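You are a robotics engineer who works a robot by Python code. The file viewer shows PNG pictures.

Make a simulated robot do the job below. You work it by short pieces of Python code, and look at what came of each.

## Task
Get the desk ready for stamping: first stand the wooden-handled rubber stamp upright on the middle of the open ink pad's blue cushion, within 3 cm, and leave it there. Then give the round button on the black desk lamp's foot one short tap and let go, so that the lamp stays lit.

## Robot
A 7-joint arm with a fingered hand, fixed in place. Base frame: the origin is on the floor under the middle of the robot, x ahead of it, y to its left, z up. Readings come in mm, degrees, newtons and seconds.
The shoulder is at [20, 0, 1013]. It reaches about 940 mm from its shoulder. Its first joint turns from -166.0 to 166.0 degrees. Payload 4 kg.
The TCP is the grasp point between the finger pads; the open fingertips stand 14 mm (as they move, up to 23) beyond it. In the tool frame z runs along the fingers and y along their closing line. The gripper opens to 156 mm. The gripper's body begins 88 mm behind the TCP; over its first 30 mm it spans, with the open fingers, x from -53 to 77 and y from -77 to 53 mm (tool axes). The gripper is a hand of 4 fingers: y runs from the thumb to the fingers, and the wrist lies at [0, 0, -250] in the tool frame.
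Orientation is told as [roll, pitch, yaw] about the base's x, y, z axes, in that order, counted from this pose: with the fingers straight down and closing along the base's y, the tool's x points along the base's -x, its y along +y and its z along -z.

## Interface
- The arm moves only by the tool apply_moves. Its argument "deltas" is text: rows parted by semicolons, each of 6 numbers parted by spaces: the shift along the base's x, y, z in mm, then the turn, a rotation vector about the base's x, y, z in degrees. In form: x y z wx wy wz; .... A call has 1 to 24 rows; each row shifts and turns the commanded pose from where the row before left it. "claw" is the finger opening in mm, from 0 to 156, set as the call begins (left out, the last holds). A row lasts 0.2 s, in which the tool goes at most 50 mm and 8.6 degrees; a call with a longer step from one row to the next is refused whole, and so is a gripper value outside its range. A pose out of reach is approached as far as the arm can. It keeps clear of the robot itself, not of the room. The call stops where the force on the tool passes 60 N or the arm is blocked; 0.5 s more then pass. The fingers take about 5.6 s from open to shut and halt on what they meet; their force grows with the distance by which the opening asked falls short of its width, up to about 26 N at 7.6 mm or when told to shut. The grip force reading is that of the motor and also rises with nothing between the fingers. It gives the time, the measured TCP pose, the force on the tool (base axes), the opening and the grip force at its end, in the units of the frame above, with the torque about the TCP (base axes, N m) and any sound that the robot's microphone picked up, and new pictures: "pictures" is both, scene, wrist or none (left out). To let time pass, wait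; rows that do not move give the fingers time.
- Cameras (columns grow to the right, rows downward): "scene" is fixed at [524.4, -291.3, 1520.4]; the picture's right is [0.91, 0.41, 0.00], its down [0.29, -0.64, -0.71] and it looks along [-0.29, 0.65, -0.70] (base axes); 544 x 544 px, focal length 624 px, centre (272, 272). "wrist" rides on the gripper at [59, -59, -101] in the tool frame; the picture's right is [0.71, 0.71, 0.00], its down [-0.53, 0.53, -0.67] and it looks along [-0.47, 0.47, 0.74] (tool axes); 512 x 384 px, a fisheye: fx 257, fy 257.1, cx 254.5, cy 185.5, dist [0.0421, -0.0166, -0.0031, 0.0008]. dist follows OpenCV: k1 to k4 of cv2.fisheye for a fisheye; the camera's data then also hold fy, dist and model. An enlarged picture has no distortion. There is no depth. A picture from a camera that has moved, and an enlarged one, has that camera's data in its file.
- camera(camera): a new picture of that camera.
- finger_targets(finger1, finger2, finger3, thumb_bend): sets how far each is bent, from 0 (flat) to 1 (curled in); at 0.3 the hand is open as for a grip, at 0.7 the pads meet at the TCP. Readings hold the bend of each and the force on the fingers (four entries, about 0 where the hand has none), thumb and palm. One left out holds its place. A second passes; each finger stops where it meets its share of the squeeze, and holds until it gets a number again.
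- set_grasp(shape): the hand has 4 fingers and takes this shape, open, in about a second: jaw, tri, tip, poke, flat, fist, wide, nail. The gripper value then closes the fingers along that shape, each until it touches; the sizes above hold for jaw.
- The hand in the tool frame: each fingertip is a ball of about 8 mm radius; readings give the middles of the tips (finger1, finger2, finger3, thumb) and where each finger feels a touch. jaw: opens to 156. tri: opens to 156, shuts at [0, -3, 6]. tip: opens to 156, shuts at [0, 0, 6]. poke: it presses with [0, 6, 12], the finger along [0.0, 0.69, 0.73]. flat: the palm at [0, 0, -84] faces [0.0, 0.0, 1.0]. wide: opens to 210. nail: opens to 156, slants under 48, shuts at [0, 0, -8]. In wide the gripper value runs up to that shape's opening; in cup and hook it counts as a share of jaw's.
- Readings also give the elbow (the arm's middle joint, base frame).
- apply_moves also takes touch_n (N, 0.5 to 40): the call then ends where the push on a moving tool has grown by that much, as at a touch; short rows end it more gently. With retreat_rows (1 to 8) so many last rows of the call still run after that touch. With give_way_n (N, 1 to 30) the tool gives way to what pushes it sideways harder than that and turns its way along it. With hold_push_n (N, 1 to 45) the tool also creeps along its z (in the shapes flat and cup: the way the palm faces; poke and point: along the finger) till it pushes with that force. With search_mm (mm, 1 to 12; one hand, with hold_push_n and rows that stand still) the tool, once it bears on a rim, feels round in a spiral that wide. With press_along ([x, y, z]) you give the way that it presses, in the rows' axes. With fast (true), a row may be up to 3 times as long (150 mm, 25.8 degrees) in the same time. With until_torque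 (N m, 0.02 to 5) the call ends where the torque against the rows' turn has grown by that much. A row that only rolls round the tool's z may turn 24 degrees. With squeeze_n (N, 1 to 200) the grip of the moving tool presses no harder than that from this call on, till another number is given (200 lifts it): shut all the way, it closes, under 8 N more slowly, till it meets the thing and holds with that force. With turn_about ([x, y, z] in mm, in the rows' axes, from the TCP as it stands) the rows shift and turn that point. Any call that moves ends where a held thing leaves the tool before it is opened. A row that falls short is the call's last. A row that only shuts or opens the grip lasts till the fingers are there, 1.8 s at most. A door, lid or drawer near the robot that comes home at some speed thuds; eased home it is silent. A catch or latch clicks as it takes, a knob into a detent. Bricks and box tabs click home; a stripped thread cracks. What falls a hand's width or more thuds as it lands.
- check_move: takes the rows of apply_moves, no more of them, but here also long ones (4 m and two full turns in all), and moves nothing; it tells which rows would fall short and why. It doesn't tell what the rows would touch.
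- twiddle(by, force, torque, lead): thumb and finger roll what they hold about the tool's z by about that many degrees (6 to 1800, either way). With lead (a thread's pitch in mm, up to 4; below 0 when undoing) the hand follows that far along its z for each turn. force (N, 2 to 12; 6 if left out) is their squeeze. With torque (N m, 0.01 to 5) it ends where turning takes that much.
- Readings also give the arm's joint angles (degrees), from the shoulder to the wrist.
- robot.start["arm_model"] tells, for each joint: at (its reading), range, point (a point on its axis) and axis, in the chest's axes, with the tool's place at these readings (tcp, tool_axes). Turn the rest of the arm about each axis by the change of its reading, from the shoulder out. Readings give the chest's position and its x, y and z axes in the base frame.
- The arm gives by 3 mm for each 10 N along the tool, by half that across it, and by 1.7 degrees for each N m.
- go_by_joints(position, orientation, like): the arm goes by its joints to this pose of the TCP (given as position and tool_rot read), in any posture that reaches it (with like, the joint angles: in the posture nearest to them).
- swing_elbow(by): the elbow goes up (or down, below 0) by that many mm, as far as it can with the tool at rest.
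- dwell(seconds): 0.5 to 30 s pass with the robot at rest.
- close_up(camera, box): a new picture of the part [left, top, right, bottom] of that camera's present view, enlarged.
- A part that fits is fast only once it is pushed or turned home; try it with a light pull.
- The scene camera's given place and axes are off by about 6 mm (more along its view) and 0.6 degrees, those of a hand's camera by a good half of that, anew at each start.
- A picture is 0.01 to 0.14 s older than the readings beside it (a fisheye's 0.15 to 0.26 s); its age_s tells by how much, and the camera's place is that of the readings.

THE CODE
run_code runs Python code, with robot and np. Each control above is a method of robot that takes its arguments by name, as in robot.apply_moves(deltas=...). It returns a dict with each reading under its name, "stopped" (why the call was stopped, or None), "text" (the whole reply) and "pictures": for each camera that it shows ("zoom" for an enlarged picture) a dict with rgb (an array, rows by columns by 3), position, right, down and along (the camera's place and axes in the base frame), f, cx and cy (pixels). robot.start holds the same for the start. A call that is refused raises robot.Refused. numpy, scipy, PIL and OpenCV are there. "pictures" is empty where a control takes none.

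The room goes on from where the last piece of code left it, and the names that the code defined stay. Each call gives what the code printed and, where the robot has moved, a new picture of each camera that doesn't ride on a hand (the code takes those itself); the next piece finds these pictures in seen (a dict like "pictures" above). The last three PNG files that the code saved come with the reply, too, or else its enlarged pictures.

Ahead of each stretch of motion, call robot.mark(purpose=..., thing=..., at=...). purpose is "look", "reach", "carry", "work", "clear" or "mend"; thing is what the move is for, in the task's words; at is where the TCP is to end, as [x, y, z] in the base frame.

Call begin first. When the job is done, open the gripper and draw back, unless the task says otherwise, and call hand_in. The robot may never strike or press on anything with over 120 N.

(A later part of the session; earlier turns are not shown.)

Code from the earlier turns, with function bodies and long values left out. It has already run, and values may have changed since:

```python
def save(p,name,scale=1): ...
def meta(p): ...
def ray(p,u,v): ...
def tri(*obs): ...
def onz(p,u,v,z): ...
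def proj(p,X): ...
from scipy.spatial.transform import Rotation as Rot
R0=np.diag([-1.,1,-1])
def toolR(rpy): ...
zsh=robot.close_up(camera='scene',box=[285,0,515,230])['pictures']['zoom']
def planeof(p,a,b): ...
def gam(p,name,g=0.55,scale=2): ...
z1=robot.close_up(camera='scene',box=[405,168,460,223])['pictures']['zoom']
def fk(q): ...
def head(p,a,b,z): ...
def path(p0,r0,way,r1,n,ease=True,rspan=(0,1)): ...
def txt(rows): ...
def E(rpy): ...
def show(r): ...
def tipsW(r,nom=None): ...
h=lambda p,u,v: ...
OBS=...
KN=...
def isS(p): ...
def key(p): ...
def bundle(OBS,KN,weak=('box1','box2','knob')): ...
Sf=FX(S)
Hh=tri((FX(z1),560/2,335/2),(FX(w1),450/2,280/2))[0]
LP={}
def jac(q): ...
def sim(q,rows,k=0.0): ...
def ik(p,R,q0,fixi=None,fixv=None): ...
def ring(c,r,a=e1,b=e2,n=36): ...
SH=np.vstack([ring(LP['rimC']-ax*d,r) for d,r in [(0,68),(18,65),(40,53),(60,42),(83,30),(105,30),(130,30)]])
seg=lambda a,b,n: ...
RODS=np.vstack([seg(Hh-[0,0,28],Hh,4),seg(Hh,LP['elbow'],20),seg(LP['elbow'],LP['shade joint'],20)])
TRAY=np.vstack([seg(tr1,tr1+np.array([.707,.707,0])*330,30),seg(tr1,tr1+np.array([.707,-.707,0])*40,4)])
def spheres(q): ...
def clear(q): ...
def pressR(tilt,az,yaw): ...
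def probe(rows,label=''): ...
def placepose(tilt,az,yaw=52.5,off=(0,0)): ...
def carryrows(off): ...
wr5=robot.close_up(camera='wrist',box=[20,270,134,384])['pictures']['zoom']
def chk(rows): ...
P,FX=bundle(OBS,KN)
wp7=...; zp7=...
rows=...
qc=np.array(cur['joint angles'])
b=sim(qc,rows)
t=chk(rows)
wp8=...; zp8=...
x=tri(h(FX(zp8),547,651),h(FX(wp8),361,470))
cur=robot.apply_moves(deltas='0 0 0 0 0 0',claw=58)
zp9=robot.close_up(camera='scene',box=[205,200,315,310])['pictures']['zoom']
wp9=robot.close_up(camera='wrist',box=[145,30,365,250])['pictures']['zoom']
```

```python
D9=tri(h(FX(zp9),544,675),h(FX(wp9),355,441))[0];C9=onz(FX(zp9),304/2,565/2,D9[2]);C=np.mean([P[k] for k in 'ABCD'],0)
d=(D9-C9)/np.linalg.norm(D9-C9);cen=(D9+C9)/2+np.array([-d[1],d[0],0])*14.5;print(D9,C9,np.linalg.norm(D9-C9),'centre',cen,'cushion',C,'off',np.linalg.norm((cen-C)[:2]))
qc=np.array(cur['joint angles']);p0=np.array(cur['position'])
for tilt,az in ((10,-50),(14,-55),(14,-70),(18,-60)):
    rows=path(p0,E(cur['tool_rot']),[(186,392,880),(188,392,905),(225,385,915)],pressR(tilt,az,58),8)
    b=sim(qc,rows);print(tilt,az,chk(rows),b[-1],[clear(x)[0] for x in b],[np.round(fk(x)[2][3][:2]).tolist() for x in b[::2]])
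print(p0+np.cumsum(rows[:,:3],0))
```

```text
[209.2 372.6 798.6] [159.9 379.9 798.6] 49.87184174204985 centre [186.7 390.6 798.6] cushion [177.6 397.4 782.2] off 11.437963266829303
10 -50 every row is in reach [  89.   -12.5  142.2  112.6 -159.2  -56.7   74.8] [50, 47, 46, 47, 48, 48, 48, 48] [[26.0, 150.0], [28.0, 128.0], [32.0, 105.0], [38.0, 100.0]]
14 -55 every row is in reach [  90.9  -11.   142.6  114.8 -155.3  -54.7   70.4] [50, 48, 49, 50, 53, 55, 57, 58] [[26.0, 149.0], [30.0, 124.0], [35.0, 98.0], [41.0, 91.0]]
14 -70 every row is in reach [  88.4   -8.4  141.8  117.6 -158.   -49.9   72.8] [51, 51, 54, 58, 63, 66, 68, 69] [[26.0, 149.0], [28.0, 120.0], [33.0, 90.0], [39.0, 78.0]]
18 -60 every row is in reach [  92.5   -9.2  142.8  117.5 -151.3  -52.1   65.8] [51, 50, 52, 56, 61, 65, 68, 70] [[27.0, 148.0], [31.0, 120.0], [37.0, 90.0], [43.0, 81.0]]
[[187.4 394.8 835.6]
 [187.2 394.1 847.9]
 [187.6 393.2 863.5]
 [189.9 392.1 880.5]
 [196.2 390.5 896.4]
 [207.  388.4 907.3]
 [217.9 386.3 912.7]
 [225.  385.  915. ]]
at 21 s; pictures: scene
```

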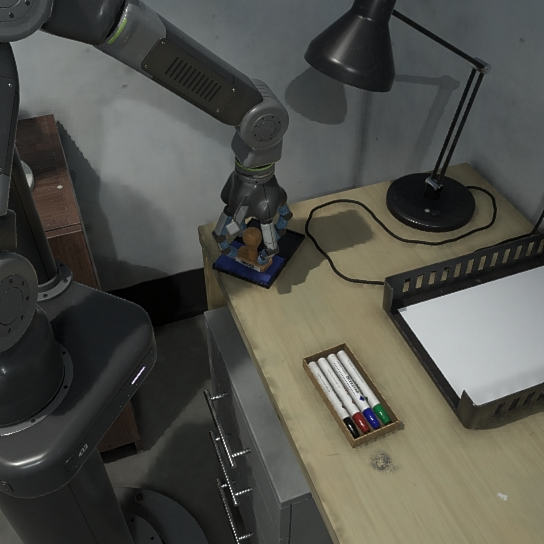

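```python
rows=path(p0,E(cur['tool_rot']),[(187,391,885),(188,391,910),(238,385,918)],pressR(19,-62,58),9)
t=chk(rows);print(t);assert 'every' in t
robot.mark(purpose='clear',thing='wooden-handled rubber stamp',at=[238,385,918])
cur=robot.apply_moves(deltas=txt(rows),claw=70);show(cur)
if cur['stopped'] is None and cur['position'][2]>910:
    robot.mark(purpose='reach',thing="round button on the black desk lamp's foot",at=[440,644,805])
    cur=robot.set_grasp(shape='poke');show(cur);r10=cur
    u=proj(Sf,np.array(cur['position'])+[0,0,40])
    zh10=robot.close_up(camera='scene',box=[int(u[0]-90),int(u[1]-80),int(u[0]+90),int(u[1]+100)])['pictures']['zoom'];gam(zh10,'zh10.png',0.7)
    W10=robot.camera(camera='wrist')['pictures']['wrist'];save(W10,'w10.png',2)
```

```text
every row is in reach
{'stopped': None, 'clock': 22.9, 'position': [235.5, 384.9, 919.0], 'tool_rot': [16.7, -9.0, 56.5], 'force': [0.1, 0.0, 0.1], 'wrist_torque': [0.02, 0.0, 0.01], 'gripper_width': 69.7, 'finger_force': 0.1, 'shape': 'jaw', 'bend': [0.52, 0.52, 0.52, 0.52], 'finger forces': [0.1, 0.0, 0.0, 0.0, 0.0, 0.1], 'fingertips': [[43.0, 0.3, 7.2], [-0.4, 41.8, 6.1], [-43.9, -0.6, 7.1], [0.9, -42.8, 6.1]], 'joint angles': [74.6, -14.6, 120.1, 116.5, -142.4, -55.9, 57.6], 'elbow': [23.8, 103.5, 1321.8], "joints allow a turn about the tool's z of": [30.0, -230.0], 'stops so far': 2}
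{'stopped': None, 'clock': 24.5, 'position': [235.6, 385.0, 918.8], 'tool_rot': [16.5, -9.1, 56.5], 'force': [0.3, -0.4, -0.7], 'wrist_torque': [-0.04, -0.03, 0.0], 'gripper_width': 0.1, 'finger_force': 0.3, 'shape': 'poke', 'bend': [0.77, 0.76, 0.77, 0.91], 'finger forces': [0.0, 0.0, 0.0, 0.0, 0.0, 0.0], 'fingertips': [[22.3, 0.0, -31.4], [-0.3, 21.3, -29.0], [-21.6, -0.3, -30.5], [0.4, 0.6, 6.1]], 'joint angles': [74.6, -14.6, 120.1, 116.5, -142.4, -55.9, 57.7], 'elbow': [23.8, 103.5, 1321.8], 'stops so far': 2}
at 24 s; pictures: scene, zh10.png, w10.png
```

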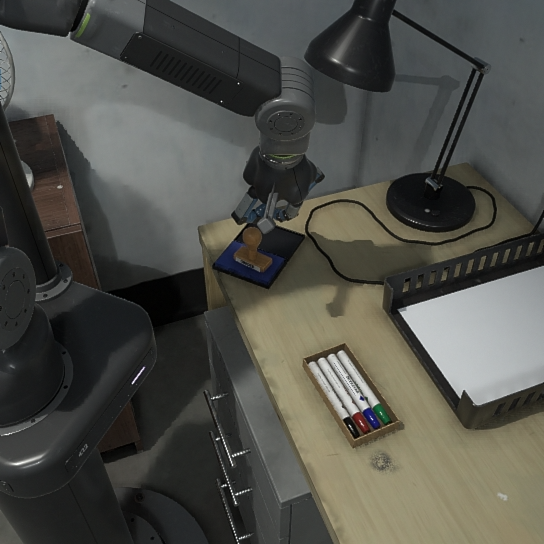

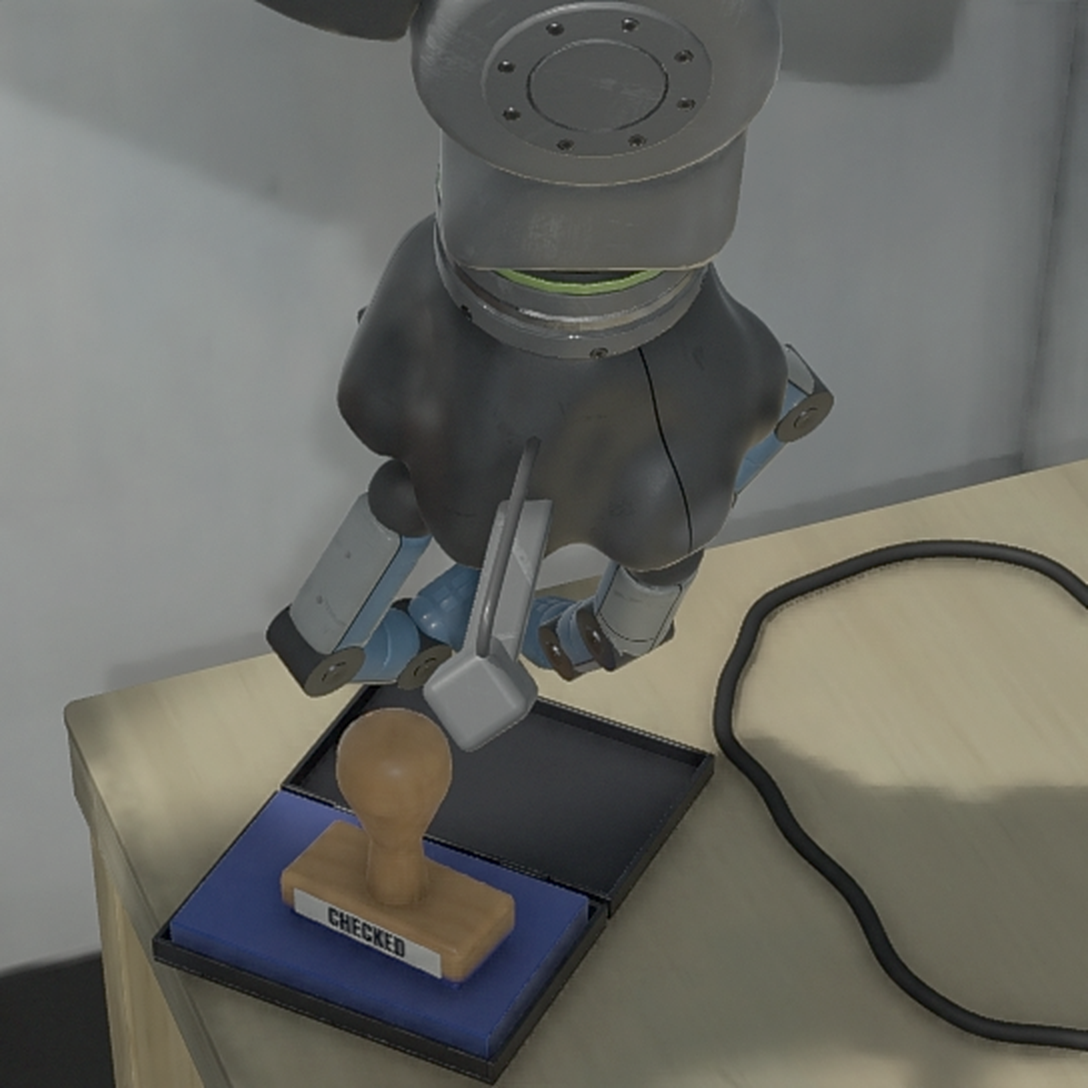

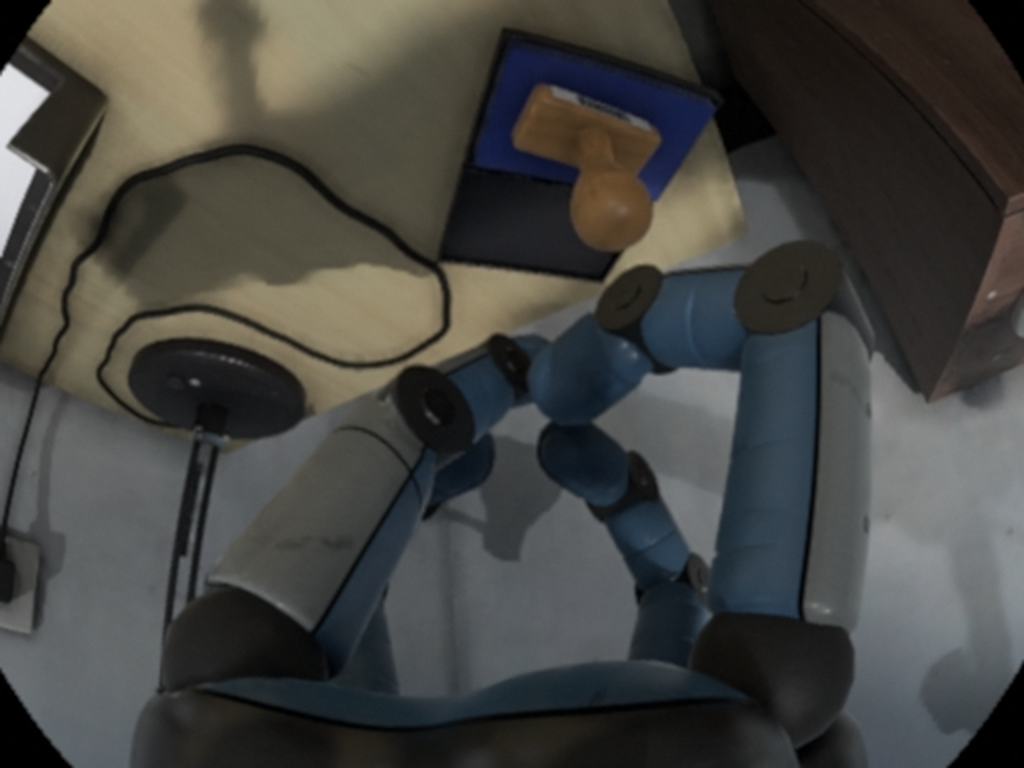

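```python
Rt=toolR(cur['tool_rot']);pt=np.array(cur['position'])
def intool(p,u,v,axis,val):
    o,d=ray(FX(p),u,v);o=Rt.T@(o-pt);d=Rt.T@d;return o+d*(val-o[axis])/d[axis]
print('f1',intool(W10,787/2,285/2,1,-11),intool(W10,629/2,296/2,1,-10))
print('th',intool(W10,434/2,407/2,0,11),intool(W10,511/2,362/2,0,10))
wl10=robot.close_up(camera='wrist',box=[58,158,128,228])['pictures']['zoom'];gam(wl10,'wl10.png',0.6)
wp10=robot.close_up(camera='wrist',box=[215,0,365,150])['pictures']['zoom'];gam(wp10,'wp10.png',0.6)
print(proj(FX(wl10),P['button'])*2,proj(FX(wl10),P['spot'])*2)
```

```text
f1 [ 66.  -11.  -48.8] [ 42.8 -10.  -26.8]
th [ 11.  -26.2 -43.4] [ 10.   -7.  -15.6]
[499.9 485.7] [636.9 480.2]
at 24 s; pictures: wl10.png, wp10.png
```

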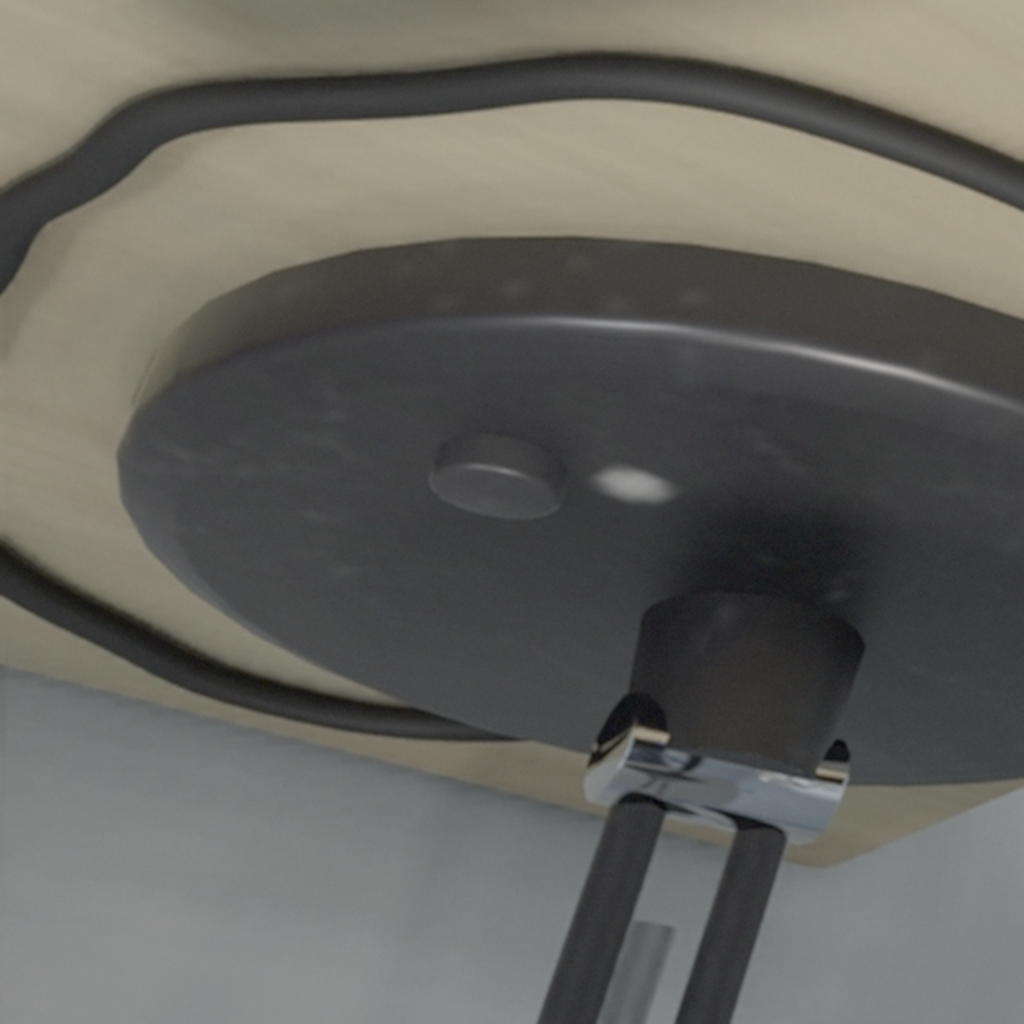

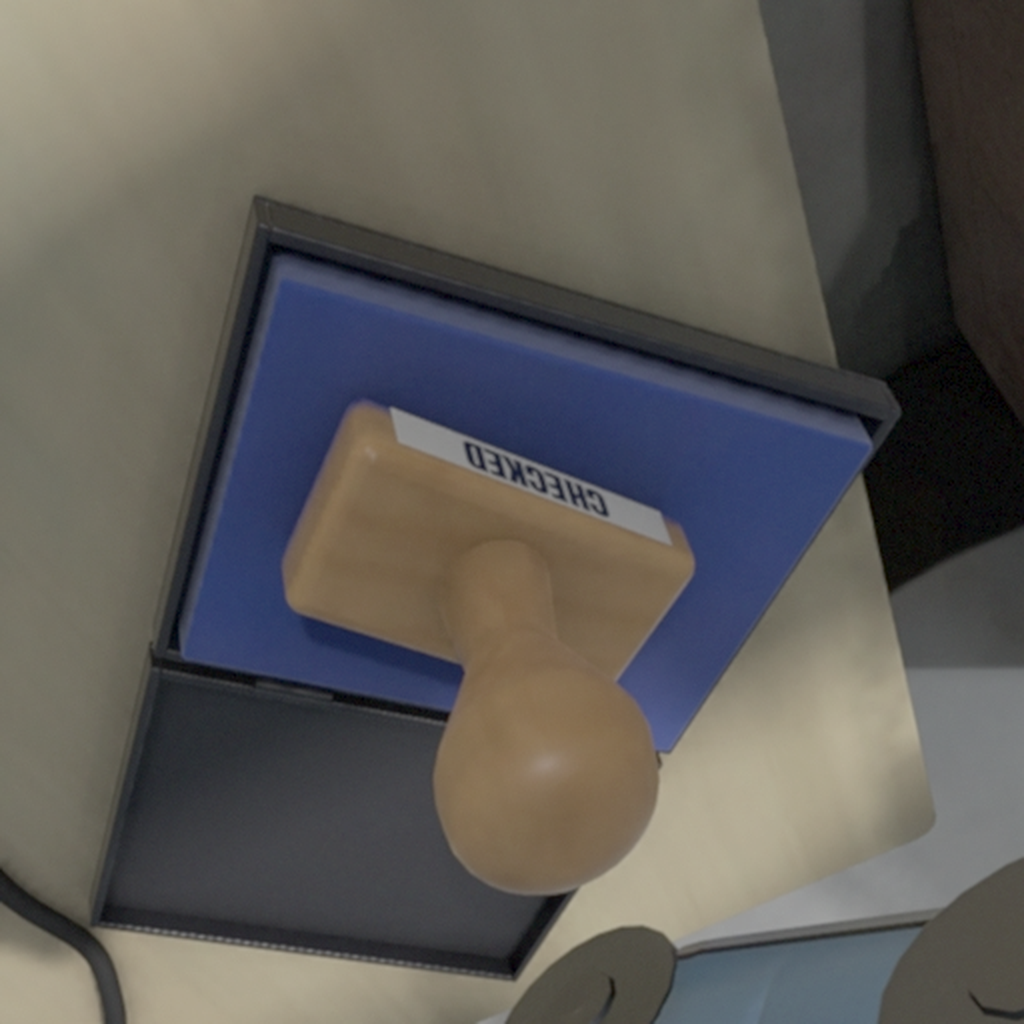

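```python
OBS['button'].append(h(wl10,496,492));OBS['spot'].append(h(wl10,635,485))
OBS['C'].append(h(wp10,281,277));OBS['D'].append(h(wp10,873,444));OBS['A'].append(h(wp10,670,753));OBS['B'].append(h(wp10,183,659));OBS['padbase'].append(h(wp10,255,194));OBS['lid1'].append(h(wp10,516,981));OBS['lid2'].append(h(wp10,93,926))
P,FX=bundle(OBS,KN);B=P['button']
TIP=np.array([0.2,0.3,6.1])
def handsp(p,R):
    o=[(p+R@TIP,9),(p+R@[0,-7,-16],11),(p+R@[0,-26,-43],13)]
    for a in ([1,0],[0,1],[-1,0]):
        for r,z,rad in ((66,-49,15),(43,-27,13),(22,-30,10)): o.append((p+R@[a[0]*r,a[1]*r,z],rad))
    return o
FOOT=np.vstack([ring(np.array([Hh[0],Hh[1]+1,788]),r,np.array([1.,0,0]),np.array([0,1.,0]),90) for r in (30,40,50,60,70,75,80)])
def hclear(p,R,skip=1):
    sp=handsp(p,R)[skip:];return [round(min(np.linalg.norm(O-c,axis=1).min()-r-m for c,r in sp)) for O,m in ((FOOT,0),(RODS,14),(TRAY,2))]
def swiv(q):
    p,R,pts,axs=fk(q);s=pts[1];w=pts[5];a=(w-s)/np.linalg.norm(w-s);up=np.array([0,0,1.])-a*a[2];up/=np.linalg.norm(up);lf=np.cross(up,a)
    e=pts[3]-s;s0=np.arctan2(e@lf,e@up);out=[]
    for sw in np.radians([0,30,60,90]):
        Q=Rot.from_rotvec(-a*(sw-s0));fa=Q.apply(axs[4]);a6=np.cross(fa,R[:,2]);a6/=np.linalg.norm(a6)
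        sp=[(w+a6*t,47) for t in (-25,0,25)]+[(w-fa*t,45) for t in range(40,260,30)]+[(s+Q.apply(e),70)]
        out.append(min(np.linalg.norm(SH-c,axis=1).min()-r for c,r in sp))
    return round(min(out))
qc=np.array(cur['joint angles']);p0=np.array(cur['position'])
def hoverpose(tilt,az,yaw,hgt):
    Rr=pressR(tilt,az,yaw);return B+[0,0,8+hgt]-(Rr.as_matrix()@R0)@TIP,Rr
for tilt,az in ((40,-78),(42,-80),(45,-82)):
    ph,Rr=hoverpose(tilt,az,az+225,25)
    rows=path(p0,E(cur['tool_rot']),[(350,410,925),(440,600,900),ph],Rr,18,rspan=(0,.8))
    full=np.vstack([rows,[[0,0,-10,0,0,0]]*4]);b=sim(qc,full)
    print(tilt,az,np.linalg.norm(rows[:,3:],axis=1).max().round(1),chk(full),b[-2])
    print('  shade',[swiv(x) for x in b]);print('  tray',[min(clear(x)[2],hclear(*fk(x)[:2])[2]) for x in b]);print('  press',hclear(hoverpose(tilt,az,az+225,-3)[0],Rr.as_matrix()@R0),clear(b[-2]))
```

```text
cost 34.651096515082834 scene [6.28, 4.3, -14.35, -0.06, 0.02, 0.16] wrist [-0.03, -2.94, -1.83, -0.05, -0.16, 0.15]
A [128.6 430.6 783.1] [0.9 1.1 1.4]
B [230.  426.2 782.8] [0.8 1.1 1.4]
C [227.  362.7 782.3] [0.7 0.9 1.3]
D [126.1 367.1 783.4] [0.8 0.9 1.4]
lid1 [129.4 508.7 778.6] [0.9 1.4 1.6]
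lid2 [237.7 503.9 777.9] [0.9 1.3 1.5]
padbase [230.9 358.9 769.3] [0.8 0.9 1.3]
button [440.6 644.8 792.8] [1.2 1.9 1.9]
spot [425.2 649.6 788.5] [1.2 1.9 2. ]
knob [495.   88.4 828.5] [1.2 1.4 2.3]
labC [465.9  91.  780.4] [0.8 1.1 1.8]
labD [507.   62.4 780.4] [0.9 1.1 2. ]
traytip [569.9 242.4 831.4] [1.1 1.9 2.2]
box1 [341.3 237.5 782.1] [1.4 1.6 2.5]
box2 [390.1 288.  785.9] [1.5 1.7 2.5]
labC5 [157.6 378.9 826.8] [1.2 1.8 2.4]
labD5 [206.4 376.9 823. ] [0.8 1.3 1.8]
labC6 [158.4 381.8 813.3] [1.3 2.1 2.7]
labD6 [208.1 380.7 811.5] [0.8 1.4 1.8]
40 -78 8.5 every row is in reach [ 122.8  -69.7  153.7   46.3 -109.9  -57.6  -40.5]
  shade [67, 66, 65, 62, 58, 53, 48, 43, 35, 29, 25, 21, 19, 18, 18, 22, 27, 29, 33, 38, 43, 49]
  tray [173, 165, 153, 141, 128, 114, 94, 80, 69, 62, 56, 51, 48, 46, 45, 46, 48, 49, 49, 50, 45, 37]
  press [13, 33, 53] [45, 71, 45]
42 -80 8.4 every row is in reach [ 122.2  -67.9  154.3   50.8 -106.7  -55.   -43.2]
  shade [67, 67, 66, 63, 59, 55, 49, 44, 39, 33, 30, 25, 23, 21, 21, 25, 29, 31, 35, 39, 44, 49]
  tray [173, 165, 154, 141, 128, 114, 95, 80, 67, 61, 55, 50, 46, 44, 44, 45, 47, 49, 49, 49, 41, 33]
  press [12, 33, 53] [46, 74, 41]
45 -82 8.4 every row is in reach [ 121.9  -66.2  155.1   55.7 -101.7  -52.4  -47.7]
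  shade [67, 67, 67, 64, 61, 57, 51, 47, 45, 40, 36, 31, 29, 28, 28, 31, 33, 35, 39, 44, 49, 53]
  tray [173, 165, 154, 141, 128, 114, 94, 79, 65, 58, 52, 47, 43, 42, 42, 43, 46, 49, 49, 43, 35, 27]
  press [10, 34, 54] [51, 78, 35]
at 24 s; pictures: scene
```

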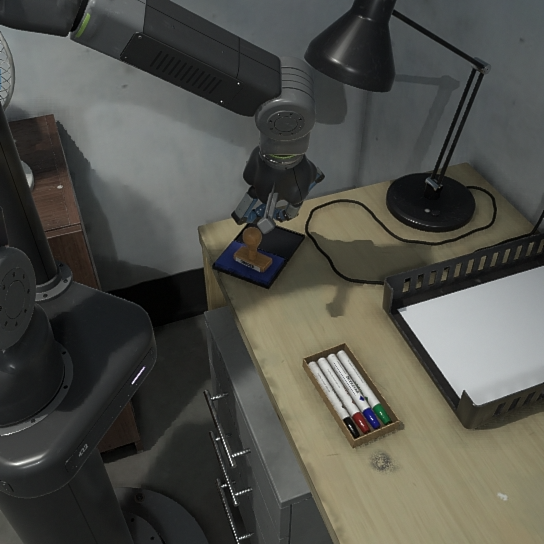

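```python
n2=planeof(FX(wr5),(405/2,785/2),(315/2,1020/2));o2=np.array(FX(wr5)['position'])
o,dd=ray(FX(zsh),510/2,58/2);print('shade joint from two views',o+dd*((o2-o)@n2)/(dd@n2),LP['shade joint'])
def path2(p0,r0,way,tilt1,az1,yaw1,n,tspan=(0,.6),yspan=(0,.9),extra=0):
    pr=path(p0,r0,way,r0,n);t=np.linspace(0,1,n+1);t=0.35*t+0.65*(t*t*(3-2*t))
    up=r0.apply([0,0,1]);ti0=np.degrees(np.arccos(up[2]));az0=np.degrees(np.arctan2(up[1],up[0]));y0=(pressR(ti0,az0,0).inv()*r0).as_rotvec(degrees=True)[2]
    f=lambda s:np.clip((t-s[0])/(s[1]-s[0]),0,1)
    Rs=[pressR(ti0+(tilt1-ti0)*a+extra*np.sin(np.pi*c),az0+(az1-az0)*c,y0+(yaw1-y0)*b) for a,b,c in zip(f(tspan),f(yspan),t)]
    pr[:,3:]=[(b*a.inv()).as_rotvec(degrees=True) for a,b in zip(Rs[:-1],Rs[1:])];return pr
for tilt,az,ctrl in ((44,-79,[(350,400,905),(440,590,875)]),(44,-79,[(370,400,915),(445,590,880)]),(44,-78,[(350,420,895),(440,590,865)])):
    ph,Rr=hoverpose(tilt,az,az+225,20)
    rows=path2(p0,E(cur['tool_rot']),ctrl+[ph],tilt,az,az+225,19)
    full=np.vstack([rows,[[0,0,-10,0,0,0]]*3]);b=sim(qc,full)
    print(tilt,az,np.linalg.norm(rows[:,3:],axis=1).max().round(1),chk(full),b[-2])
    print('  shade',[swiv(x) for x in b]);print('  tray',[min(clear(x)[2],hclear(*fk(x)[:2])[2]) for x in b]);print('  foot',[hclear(*fk(x)[:2],0)[0] for x in b]);print('  press',hclear(hoverpose(tilt,az,az+225,-3)[0],Rr.as_matrix()@R0),clear(b[-2]))
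    print('  stamp',[round(min(np.linalg.norm(c-[187,391,846])-r-16 for c,r in handsp(*fk(x)[:2])+spheres(x))) for x in b[:7]])
```

```text
shade joint from two views [ 326.8  577.7 1168.5] [ 329.6  564.8 1173.3]
44 -79 7.7 every row is in reach [ 121.3  -68.3  150.9   51.5 -100.9  -57.3  -46.5]
  shade [68, 70, 72, 74, 76, 76, 72, 69, 67, 64, 59, 50, 43, 38, 36, 35, 37, 38, 39, 43, 48, 52]
  tray [171, 162, 149, 134, 119, 105, 88, 68, 46, 33, 26, 24, 24, 26, 30, 35, 40, 44, 49, 47, 41, 33]
  foot [275, 270, 262, 252, 240, 226, 206, 185, 163, 141, 120, 100, 81, 65, 52, 42, 35, 28, 23, 13, 3, -4]
  press [12, 35, 54] [49, 77, 41]
  stamp [60, 67, 77, 89, 97, 106, 114]
44 -79 7.7 every row is in reach [ 121.3  -68.3  150.9   51.5 -100.9  -57.2  -46.5]
  shade [69, 71, 74, 78, 81, 78, 73, 70, 67, 67, 60, 51, 43, 38, 35, 35, 37, 39, 39, 43, 48, 52]
  tray [171, 163, 150, 136, 121, 108, 89, 69, 50, 38, 29, 26, 24, 25, 28, 34, 39, 44, 49, 47, 41, 33]
  foot [276, 271, 264, 255, 244, 230, 211, 190, 168, 146, 125, 105, 86, 69, 55, 44, 36, 29, 23, 13, 3, -4]
  press [12, 35, 54] [49, 77, 41]
  stamp [61, 69, 80, 93, 103, 112, 122]
44 -78 7.8 every row is in reach [ 121.8  -68.9  151.    50.2 -101.3  -58.2  -46.6]
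  shade [67, 67, 68, 69, 70, 72, 70, 68, 67, 62, 58, 50, 44, 40, 38, 37, 39, 40, 40, 45, 49, 54]
  tray [171, 162, 148, 133, 118, 104, 88, 66, 42, 29, 23, 21, 21, 24, 28, 34, 39, 44, 49, 47, 41, 34]
  foot [274, 268, 259, 248, 235, 221, 201, 180, 158, 137, 116, 96, 78, 62, 49, 40, 33, 27, 23, 13, 3, -4]
  press [12, 35, 54] [51, 77, 41]
  stamp [60, 65, 74, 85, 93, 100, 108]
at 24 s; pictures: scene
```

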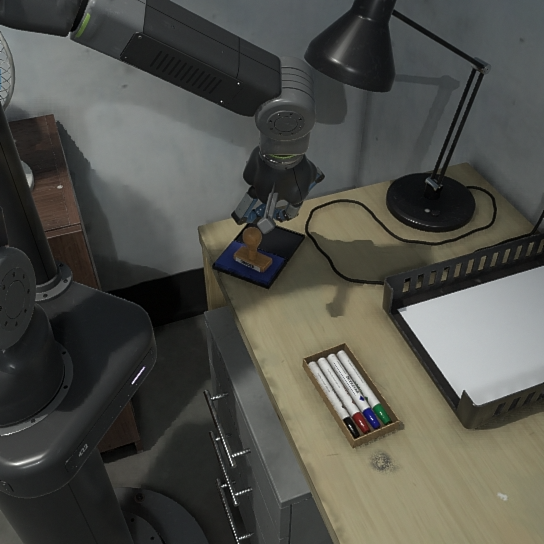

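```python
TI,AZ=44,-79
ph,Rr=hoverpose(TI,AZ,AZ+225,20)
rows=path2(p0,E(cur['tool_rot']),[(365,400,918),(442,590,885),ph],TI,AZ,AZ+225,21,yspan=(0,.78))
b=sim(qc,rows);t=chk(rows);cs=min(swiv(x) for x in b);ct=min(min(clear(x)[2],hclear(*fk(x)[:2])[2]) for x in b);print(t,cs,ct,np.linalg.norm(rows[:,3:],axis=1).max())
assert 'every' in t and cs>28 and ct>25
robot.mark(purpose='reach',thing="round button on the black desk lamp's foot",at=ph.round().tolist())
cur=robot.apply_moves(deltas=txt(rows));show(cur);r11=cur;print(ph,Rr.as_euler('xyz',degrees=True),clear(cur['joint angles']))
W11=robot.camera(camera='wrist')['pictures']['wrist'];gam(W11,'w11.png',0.7)
u=proj(FX(W11),B);print(u)
wl11=robot.close_up(camera='wrist',box=[int(u[0]-60),int(u[1]-60),int(u[0]+60),int(u[1]+60)])['pictures']['zoom'];gam(wl11,'wl11.png',0.6)
print(proj(FX(wl11),B)*2,proj(FX(wl11),P['spot'])*2,proj(FX(wl11),np.array(cur['position'])+toolR(cur['tool_rot'])@TIP)*2)
```

```text
every row is in reach 34 30 7.874874072152217
{'stopped': None, 'clock': 29.1, 'position': [441.6, 641.9, 825.6], 'tool_rot': [-34.2, -29.8, 155.3], 'force': [0.0, 0.7, 0.0], 'wrist_torque': [0.0, -0.03, 0.06], 'gripper_width': 0.1, 'finger_force': 0.0, 'shape': 'poke', 'bend': [0.77, 0.76, 0.77, 0.9], 'finger forces': [0.0, 0.0, 0.0, 0.0, 0.1, 0.0], 'fingertips': [[23.2, 0.3, -32.0], [0.0, 23.1, -31.8], [-23.3, -0.1, -32.0], [0.2, 0.4, 6.0]], 'joint angles': [112.6, -74.6, 125.3, 50.6, -79.3, -68.7, -44.6], 'elbow': [168.4, 285.7, 1080.4], "joints allow a turn about the tool's z of": [210.0, -130.0], 'stops so far': 2}
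[441.4 640.9 825.4] [-34.3 -29.4 155.3] [39, 78, 54]
[286.1 152.4]
[489.  539.3] [435.6 623.5] [214.8 704.5]
at 29 s; pictures: scene, w11.png, wl11.png
```

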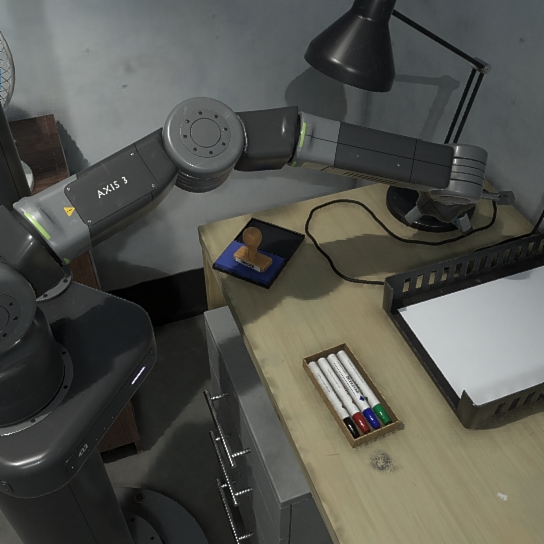

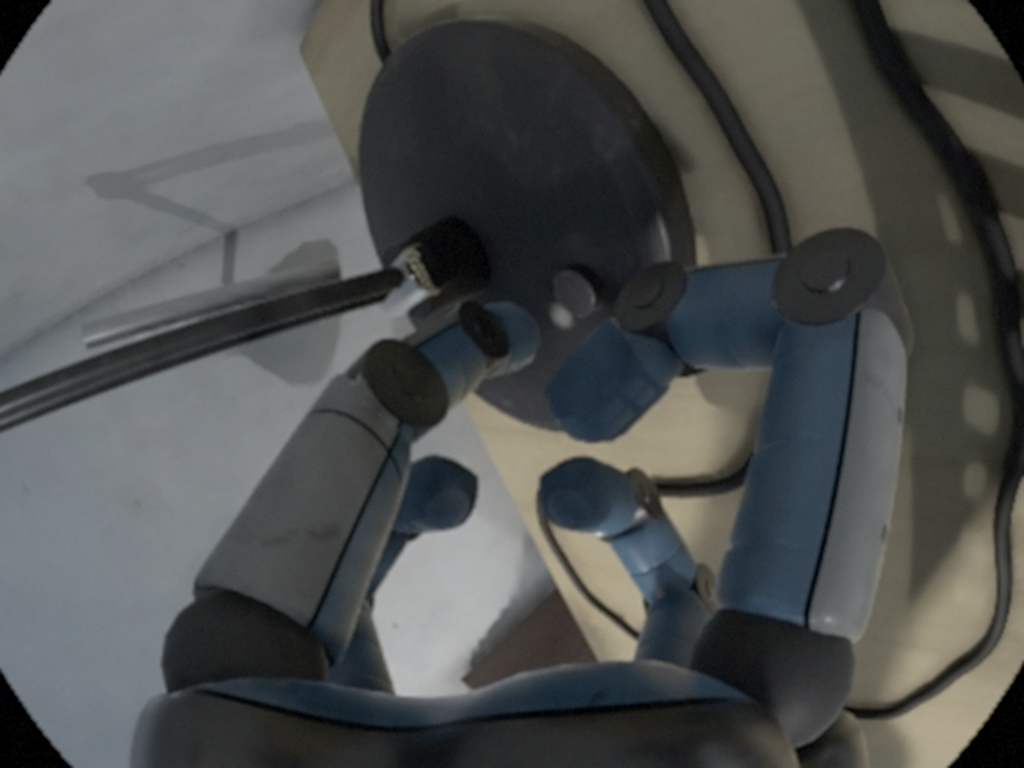

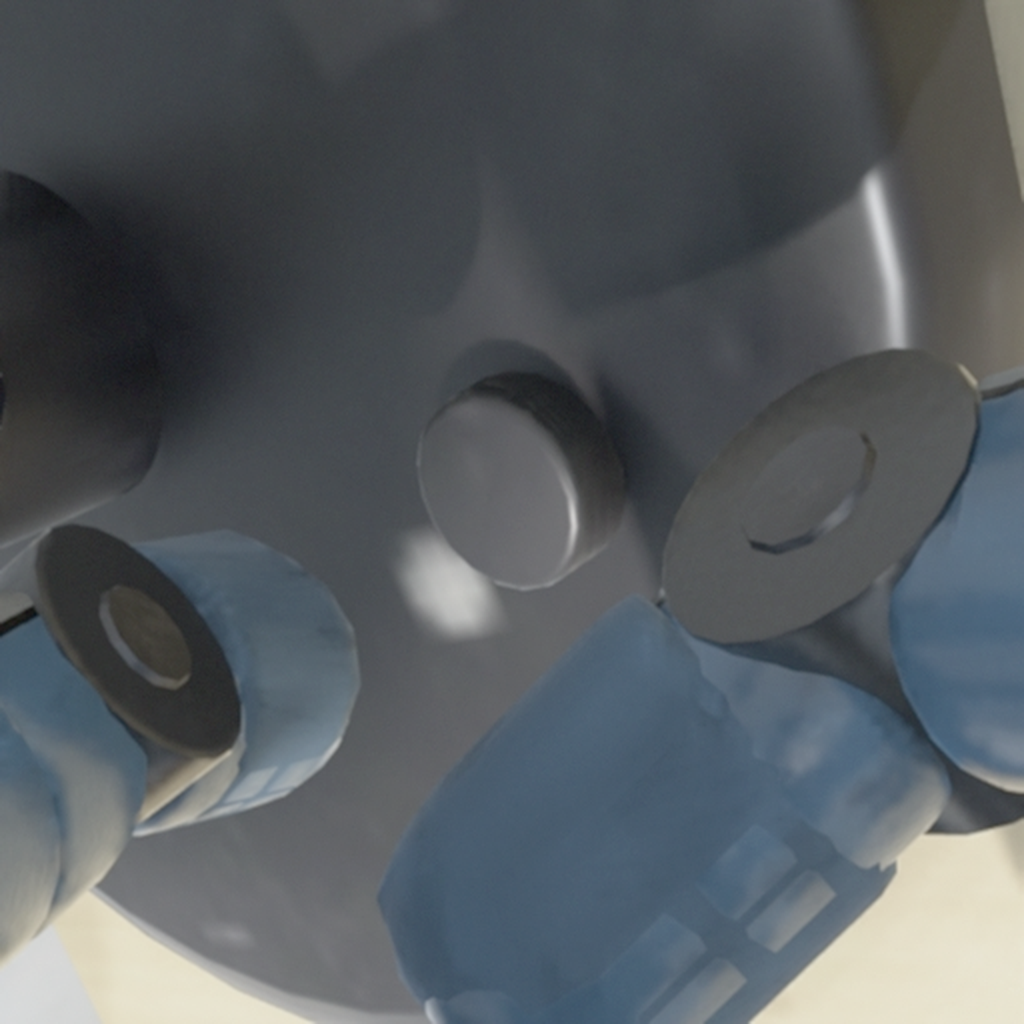

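```python
tipw=np.array(cur['position'])+toolR(cur['tool_rot'])@TIP
OBS['button'].append(h(wl11,497,488));OBS['spot'].append(h(wl11,448,582))
KN2=KN+[(tipw,h(wl11,225,670))]
P,FX=bundle(OBS,KN2);B=P['button'];print('tip',tipw,'B',B)
for nm,q in (('nominal',wl11),('fit',FX(wl11))):
    o,d=ray(q,225/2,670/2);tp=o+d*((tipw-o)@d)
    for z in (790,792.5,795):
        bb=onz(q,497/2,488/2,z);print(nm,z,'button-tip',bb-tp,'dia',np.linalg.norm(onz(q,452/2,400/2,z)-onz(q,548/2,583/2,z)).round(1))
print('dia scene',np.linalg.norm(onz(FX(z1),511/2,870/2,B[2])-onz(FX(z1),689/2,888/2,B[2])))
print(chk([[0,0,-3,0,0,0]]*11+[[0,0,20,0,0,0],[0,0,12,0,0,0]]))
```

```text
cost 37.55272993416935 scene [5.47, 2.5, -15.96, -0.17, 0.11, 0.19] wrist [-0.57, -2.47, -1.15, 0.04, -0.14, 0.17]
A [128.9 431.5 782.2] [0.8 0.9 1.2]
B [230.5 427.  781.8] [0.7 0.8 1.2]
C [227.5 363.3 781.5] [0.7 0.7 1.1]
D [126.3 367.8 782.7] [0.7 0.7 1.3]
lid1 [129.6 509.8 777.5] [0.9 1.1 1.3]
lid2 [238.2 505.  776.8] [0.8 1.  1.3]
padbase [231.4 359.6 768.4] [0.7 0.7 1.1]
button [442. 647. 791.] [0.9 1.  1.4]
spot [426.4 651.5 786.8] [0.9 1.  1.4]
knob [495.7  88.8 827.7] [1.1 1.3 2.1]
labC [466.5  91.3 779.5] [0.7 0.9 1.6]
labD [507.8  62.7 779.3] [0.7 0.9 1.7]
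traytip [571.  243.3 830.1] [0.8 1.7 1.9]
box1 [341.8 237.9 781.4] [1.4 1.5 2.4]
box2 [390.7 288.6 785. ] [1.4 1.6 2.3]
labC5 [157.8 379.7 826. ] [1.2 1.7 2.4]
labD5 [206.8 377.6 822.3] [0.8 1.2 1.7]
labC6 [158.6 382.7 812.3] [1.3 2.  2.6]
labD6 [208.5 381.4 810.7] [0.8 1.3 1.7]
tip [440.7 645.8 821. ] B [442. 647. 791.]
nominal 790 button-tip [ -1.    1.1 -30.5] dia 15.5
nominal 792.5 button-tip [  1.3  -0.3 -28. ] dia 15.1
nominal 795 button-tip [  3.6  -1.6 -25.5] dia 14.8
fit 790 button-tip [ -0.7   0.9 -30.3] dia 15.5
fit 792.5 button-tip [  1.6  -0.5 -27.8] dia 15.2
fit 795 button-tip [  3.9  -1.9 -25.3] dia 14.8
dia scene 16.467204050469544
every row is in reach
at 29 s; pictures: scene
```

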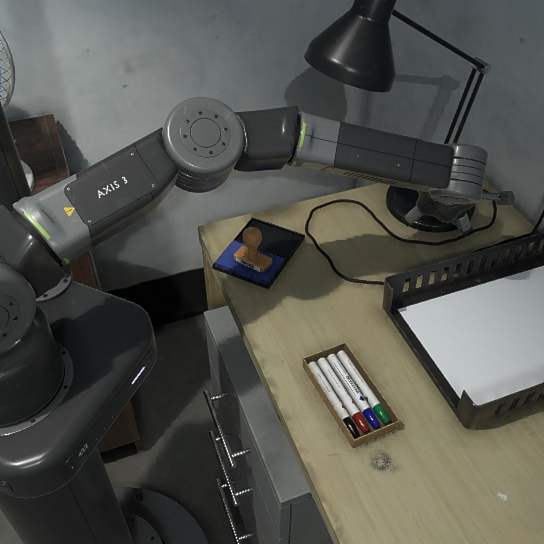

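```python
rows=[[0,0.3,-5,0,0,0]]*3+[[0,0,-3.2,0,0,0]]*7+[[0,0,14,0,0,0],[0,0,10,0,0,0]]
t=chk(rows);print(t);assert 'every' in t
robot.mark(purpose='work',thing="round button on the black desk lamp's foot",at=[441.5,643,801])
cur=robot.apply_moves(deltas=txt(rows),touch_n=4.5,retreat_rows=2);print(cur['text']);r12=cur
W12=robot.camera(camera='wrist')['pictures']['wrist'];save(W12,'w12.png',2)
```

```text
every row is in reach
clock: 31.9
position: [443.9, 641.2, 828.6]
tool_rot: [-34.4, -29.6, 155.3]
force: [-0.1, 0.6, 0.5]
wrist_torque: [-0.05, 0.04, 0.02]
gripper_width: 0.1
finger_force: 0.2
shape: poke
bend: [0.77, 0.76, 0.77, 0.91]
finger forces: [0.0, 0.1, 0.1, 0.0, 0.0, 0.0]
fingertips: [[23.2, 0.3, -32.0], [0.0, 23.1, -31.8], [-23.3, -0.1, -32.0], [0.6, 0.4, 6.8]]
joint angles: [112.3, -74.7, 124.1, 50.7, -78.4, -69.3, -44.3]
elbow: [168.3, 284.7, 1079.6]
joints allow a turn about the tool's z of: [210.0, -130.0]
a touch in row 7; it went on from row 11
chest position: [-0.8, 0.3, 1012.5]
chest axes: [[1.0, 0.0, 0.0], [0.0, 1.0, 0.0], [0.0, 0.0, 1.0]]
heard: click
stops so far: 2
at 32 s; pictures: scene, w12.png
```

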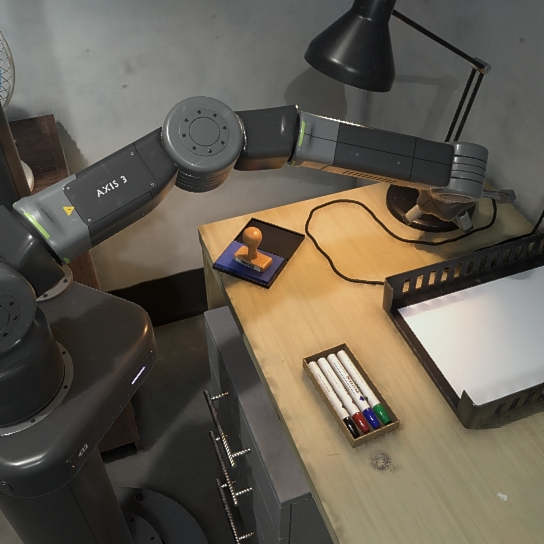

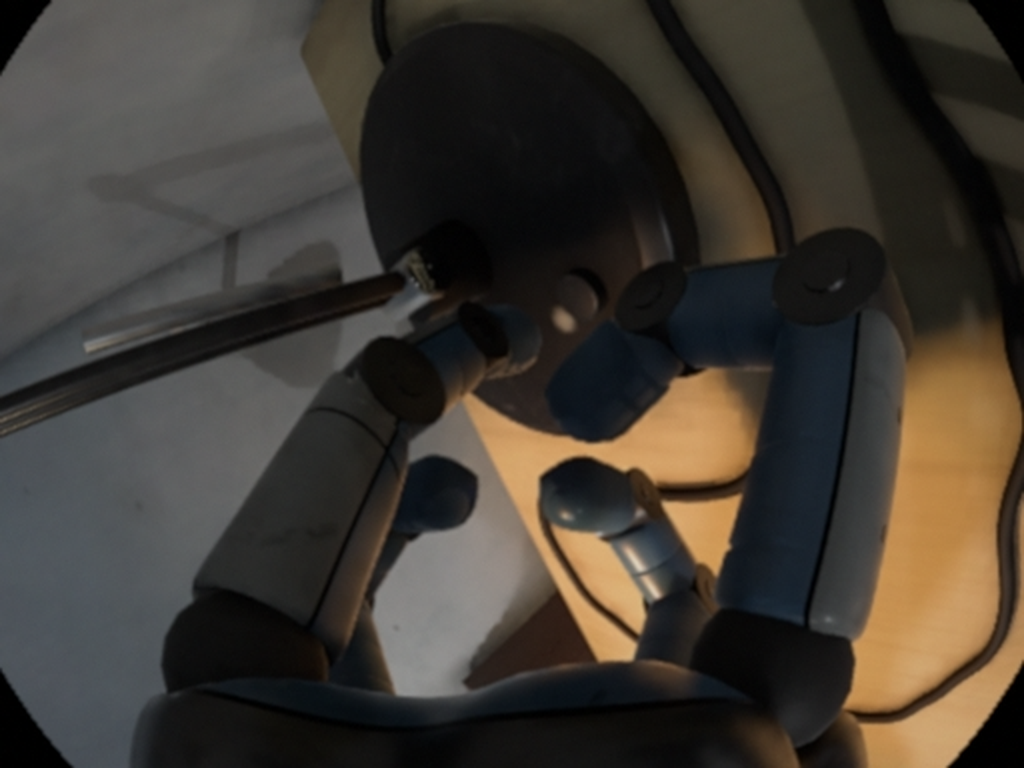

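```python
qc=np.array(cur['joint angles']);p0=np.array(cur['position'])
END=[445,460,935]
rows=path(p0,E(cur['tool_rot']),[(452,570,875),END],E(cur['tool_rot']),10)
b=sim(qc,rows);t=chk(rows);cs=[swiv(x) for x in b];ct=[min(clear(x)[2],hclear(*fk(x)[:2])[2]) for x in b];print(t,cs,ct,fk(b[-1])[2][3])
assert 'every' in t and min(cs)>30 and min(ct)>30
robot.mark(purpose='clear',thing='black desk lamp',at=END)
cur=robot.apply_moves(deltas=txt(rows));show(cur)
if cur['stopped'] is None:
    cur=robot.set_grasp(shape='jaw');show(cur)
zf=robot.close_up(camera='scene',box=[205,200,315,310])['pictures']['zoom'];save(zf,'zf.png',2)
zlf=robot.close_up(camera='scene',box=[285,0,515,230])['pictures']['zoom'];save(zlf,'zlf.png',2)
```

```text
every row is in reach [39, 37, 37, 42, 50, 62, 70, 75, 81, 84] [42, 33, 26, 27, 38, 50, 62, 74, 82, 87] [ 123.4  249.7 1198. ]
Traceback (most recent call last):
  File "code44", line 6, in <module>
    assert 'every' in t and min(cs)>30 and min(ct)>30
           ^^^^^^^^^^^^^^^^^^^^^^^^^^^^^^^^^^^^^^^^^^
AssertionError
at 32 s; pictures: scene
```

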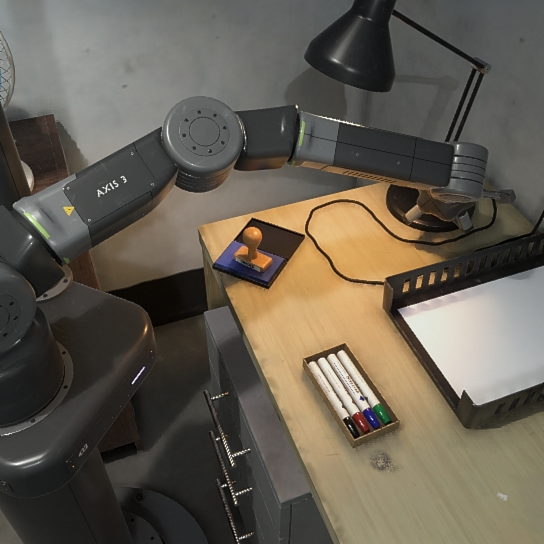

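```python
END=[445,460,940]
rows=path(p0,E(cur['tool_rot']),[(450,570,888),END],E(cur['tool_rot']),10)
b=sim(qc,rows);t=chk(rows);cs=[swiv(x) for x in b];ct=[min(clear(x)[2],hclear(*fk(x)[:2])[2]) for x in b];print(t,cs,ct)
assert 'every' in t and min(cs)>26 and min(ct)>26
robot.mark(purpose='clear',thing='black desk lamp',at=END)
cur=robot.apply_moves(deltas=txt(rows));show(cur)
if cur['stopped'] is None:
    cur=robot.set_grasp(shape='jaw');show(cur)
zf=robot.close_up(camera='scene',box=[205,200,315,310])['pictures']['zoom'];save(zf,'zf.png',2)
zlf=robot.close_up(camera='scene',box=[285,0,515,230])['pictures']['zoom'];save(zlf,'zlf.png',2)
```

```text
every row is in reach [38, 35, 34, 39, 48, 60, 67, 73, 79, 83] [43, 35, 30, 33, 44, 58, 68, 80, 88, 92]
{'stopped': None, 'clock': 34.5, 'position': [443.5, 460.1, 934.4], 'tool_rot': [-34.4, -29.6, 155.3], 'force': [0.5, 0.2, 0.0], 'wrist_torque': [0.03, 0.0, 0.0], 'gripper_width': 0.1, 'finger_force': 0.0, 'shape': 'poke', 'bend': [0.77, 0.76, 0.77, 0.91], 'finger forces': [0.0, 0.0, 0.0, 0.0, 0.1, 0.1], 'fingertips': [[23.2, 0.3, -32.0], [0.0, 23.1, -31.8], [-23.3, -0.1, -32.0], [0.6, 0.4, 6.8]], 'joint angles': [105.4, -52.2, 114.2, 87.6, -87.2, -83.9, -63.3], 'elbow': [121.5, 251.0, 1200.7], "joints allow a turn about the tool's z of": [230.0, -110.0], 'stops so far': 2}
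{'stopped': None, 'clock': 35.4, 'position': [443.5, 459.9, 934.3], 'tool_rot': [-34.4, -29.6, 155.3], 'force': [-0.1, -0.1, -0.3], 'wrist_torque': [-0.01, -0.03, -0.02], 'gripper_width': 151.9, 'finger_force': 0.0, 'shape': 'jaw', 'bend': [0.31, 0.31, 0.32, 0.31], 'finger forces': [0.0, 0.1, 0.0, 0.1, 0.1, 0.0], 'fingertips': [[84.4, 0.2, 7.0], [0.0, 83.0, 7.0], [-83.5, 0.1, 7.4], [-0.3, -83.8, 7.3]], 'joint angles': [105.4, -52.2, 114.2, 87.5, -87.2, -84.0, -63.3], 'elbow': [127.4, 246.7, 1199.0], 'stops so far': 2}
at 35 s; pictures: scene, zf.png, zlf.png
```

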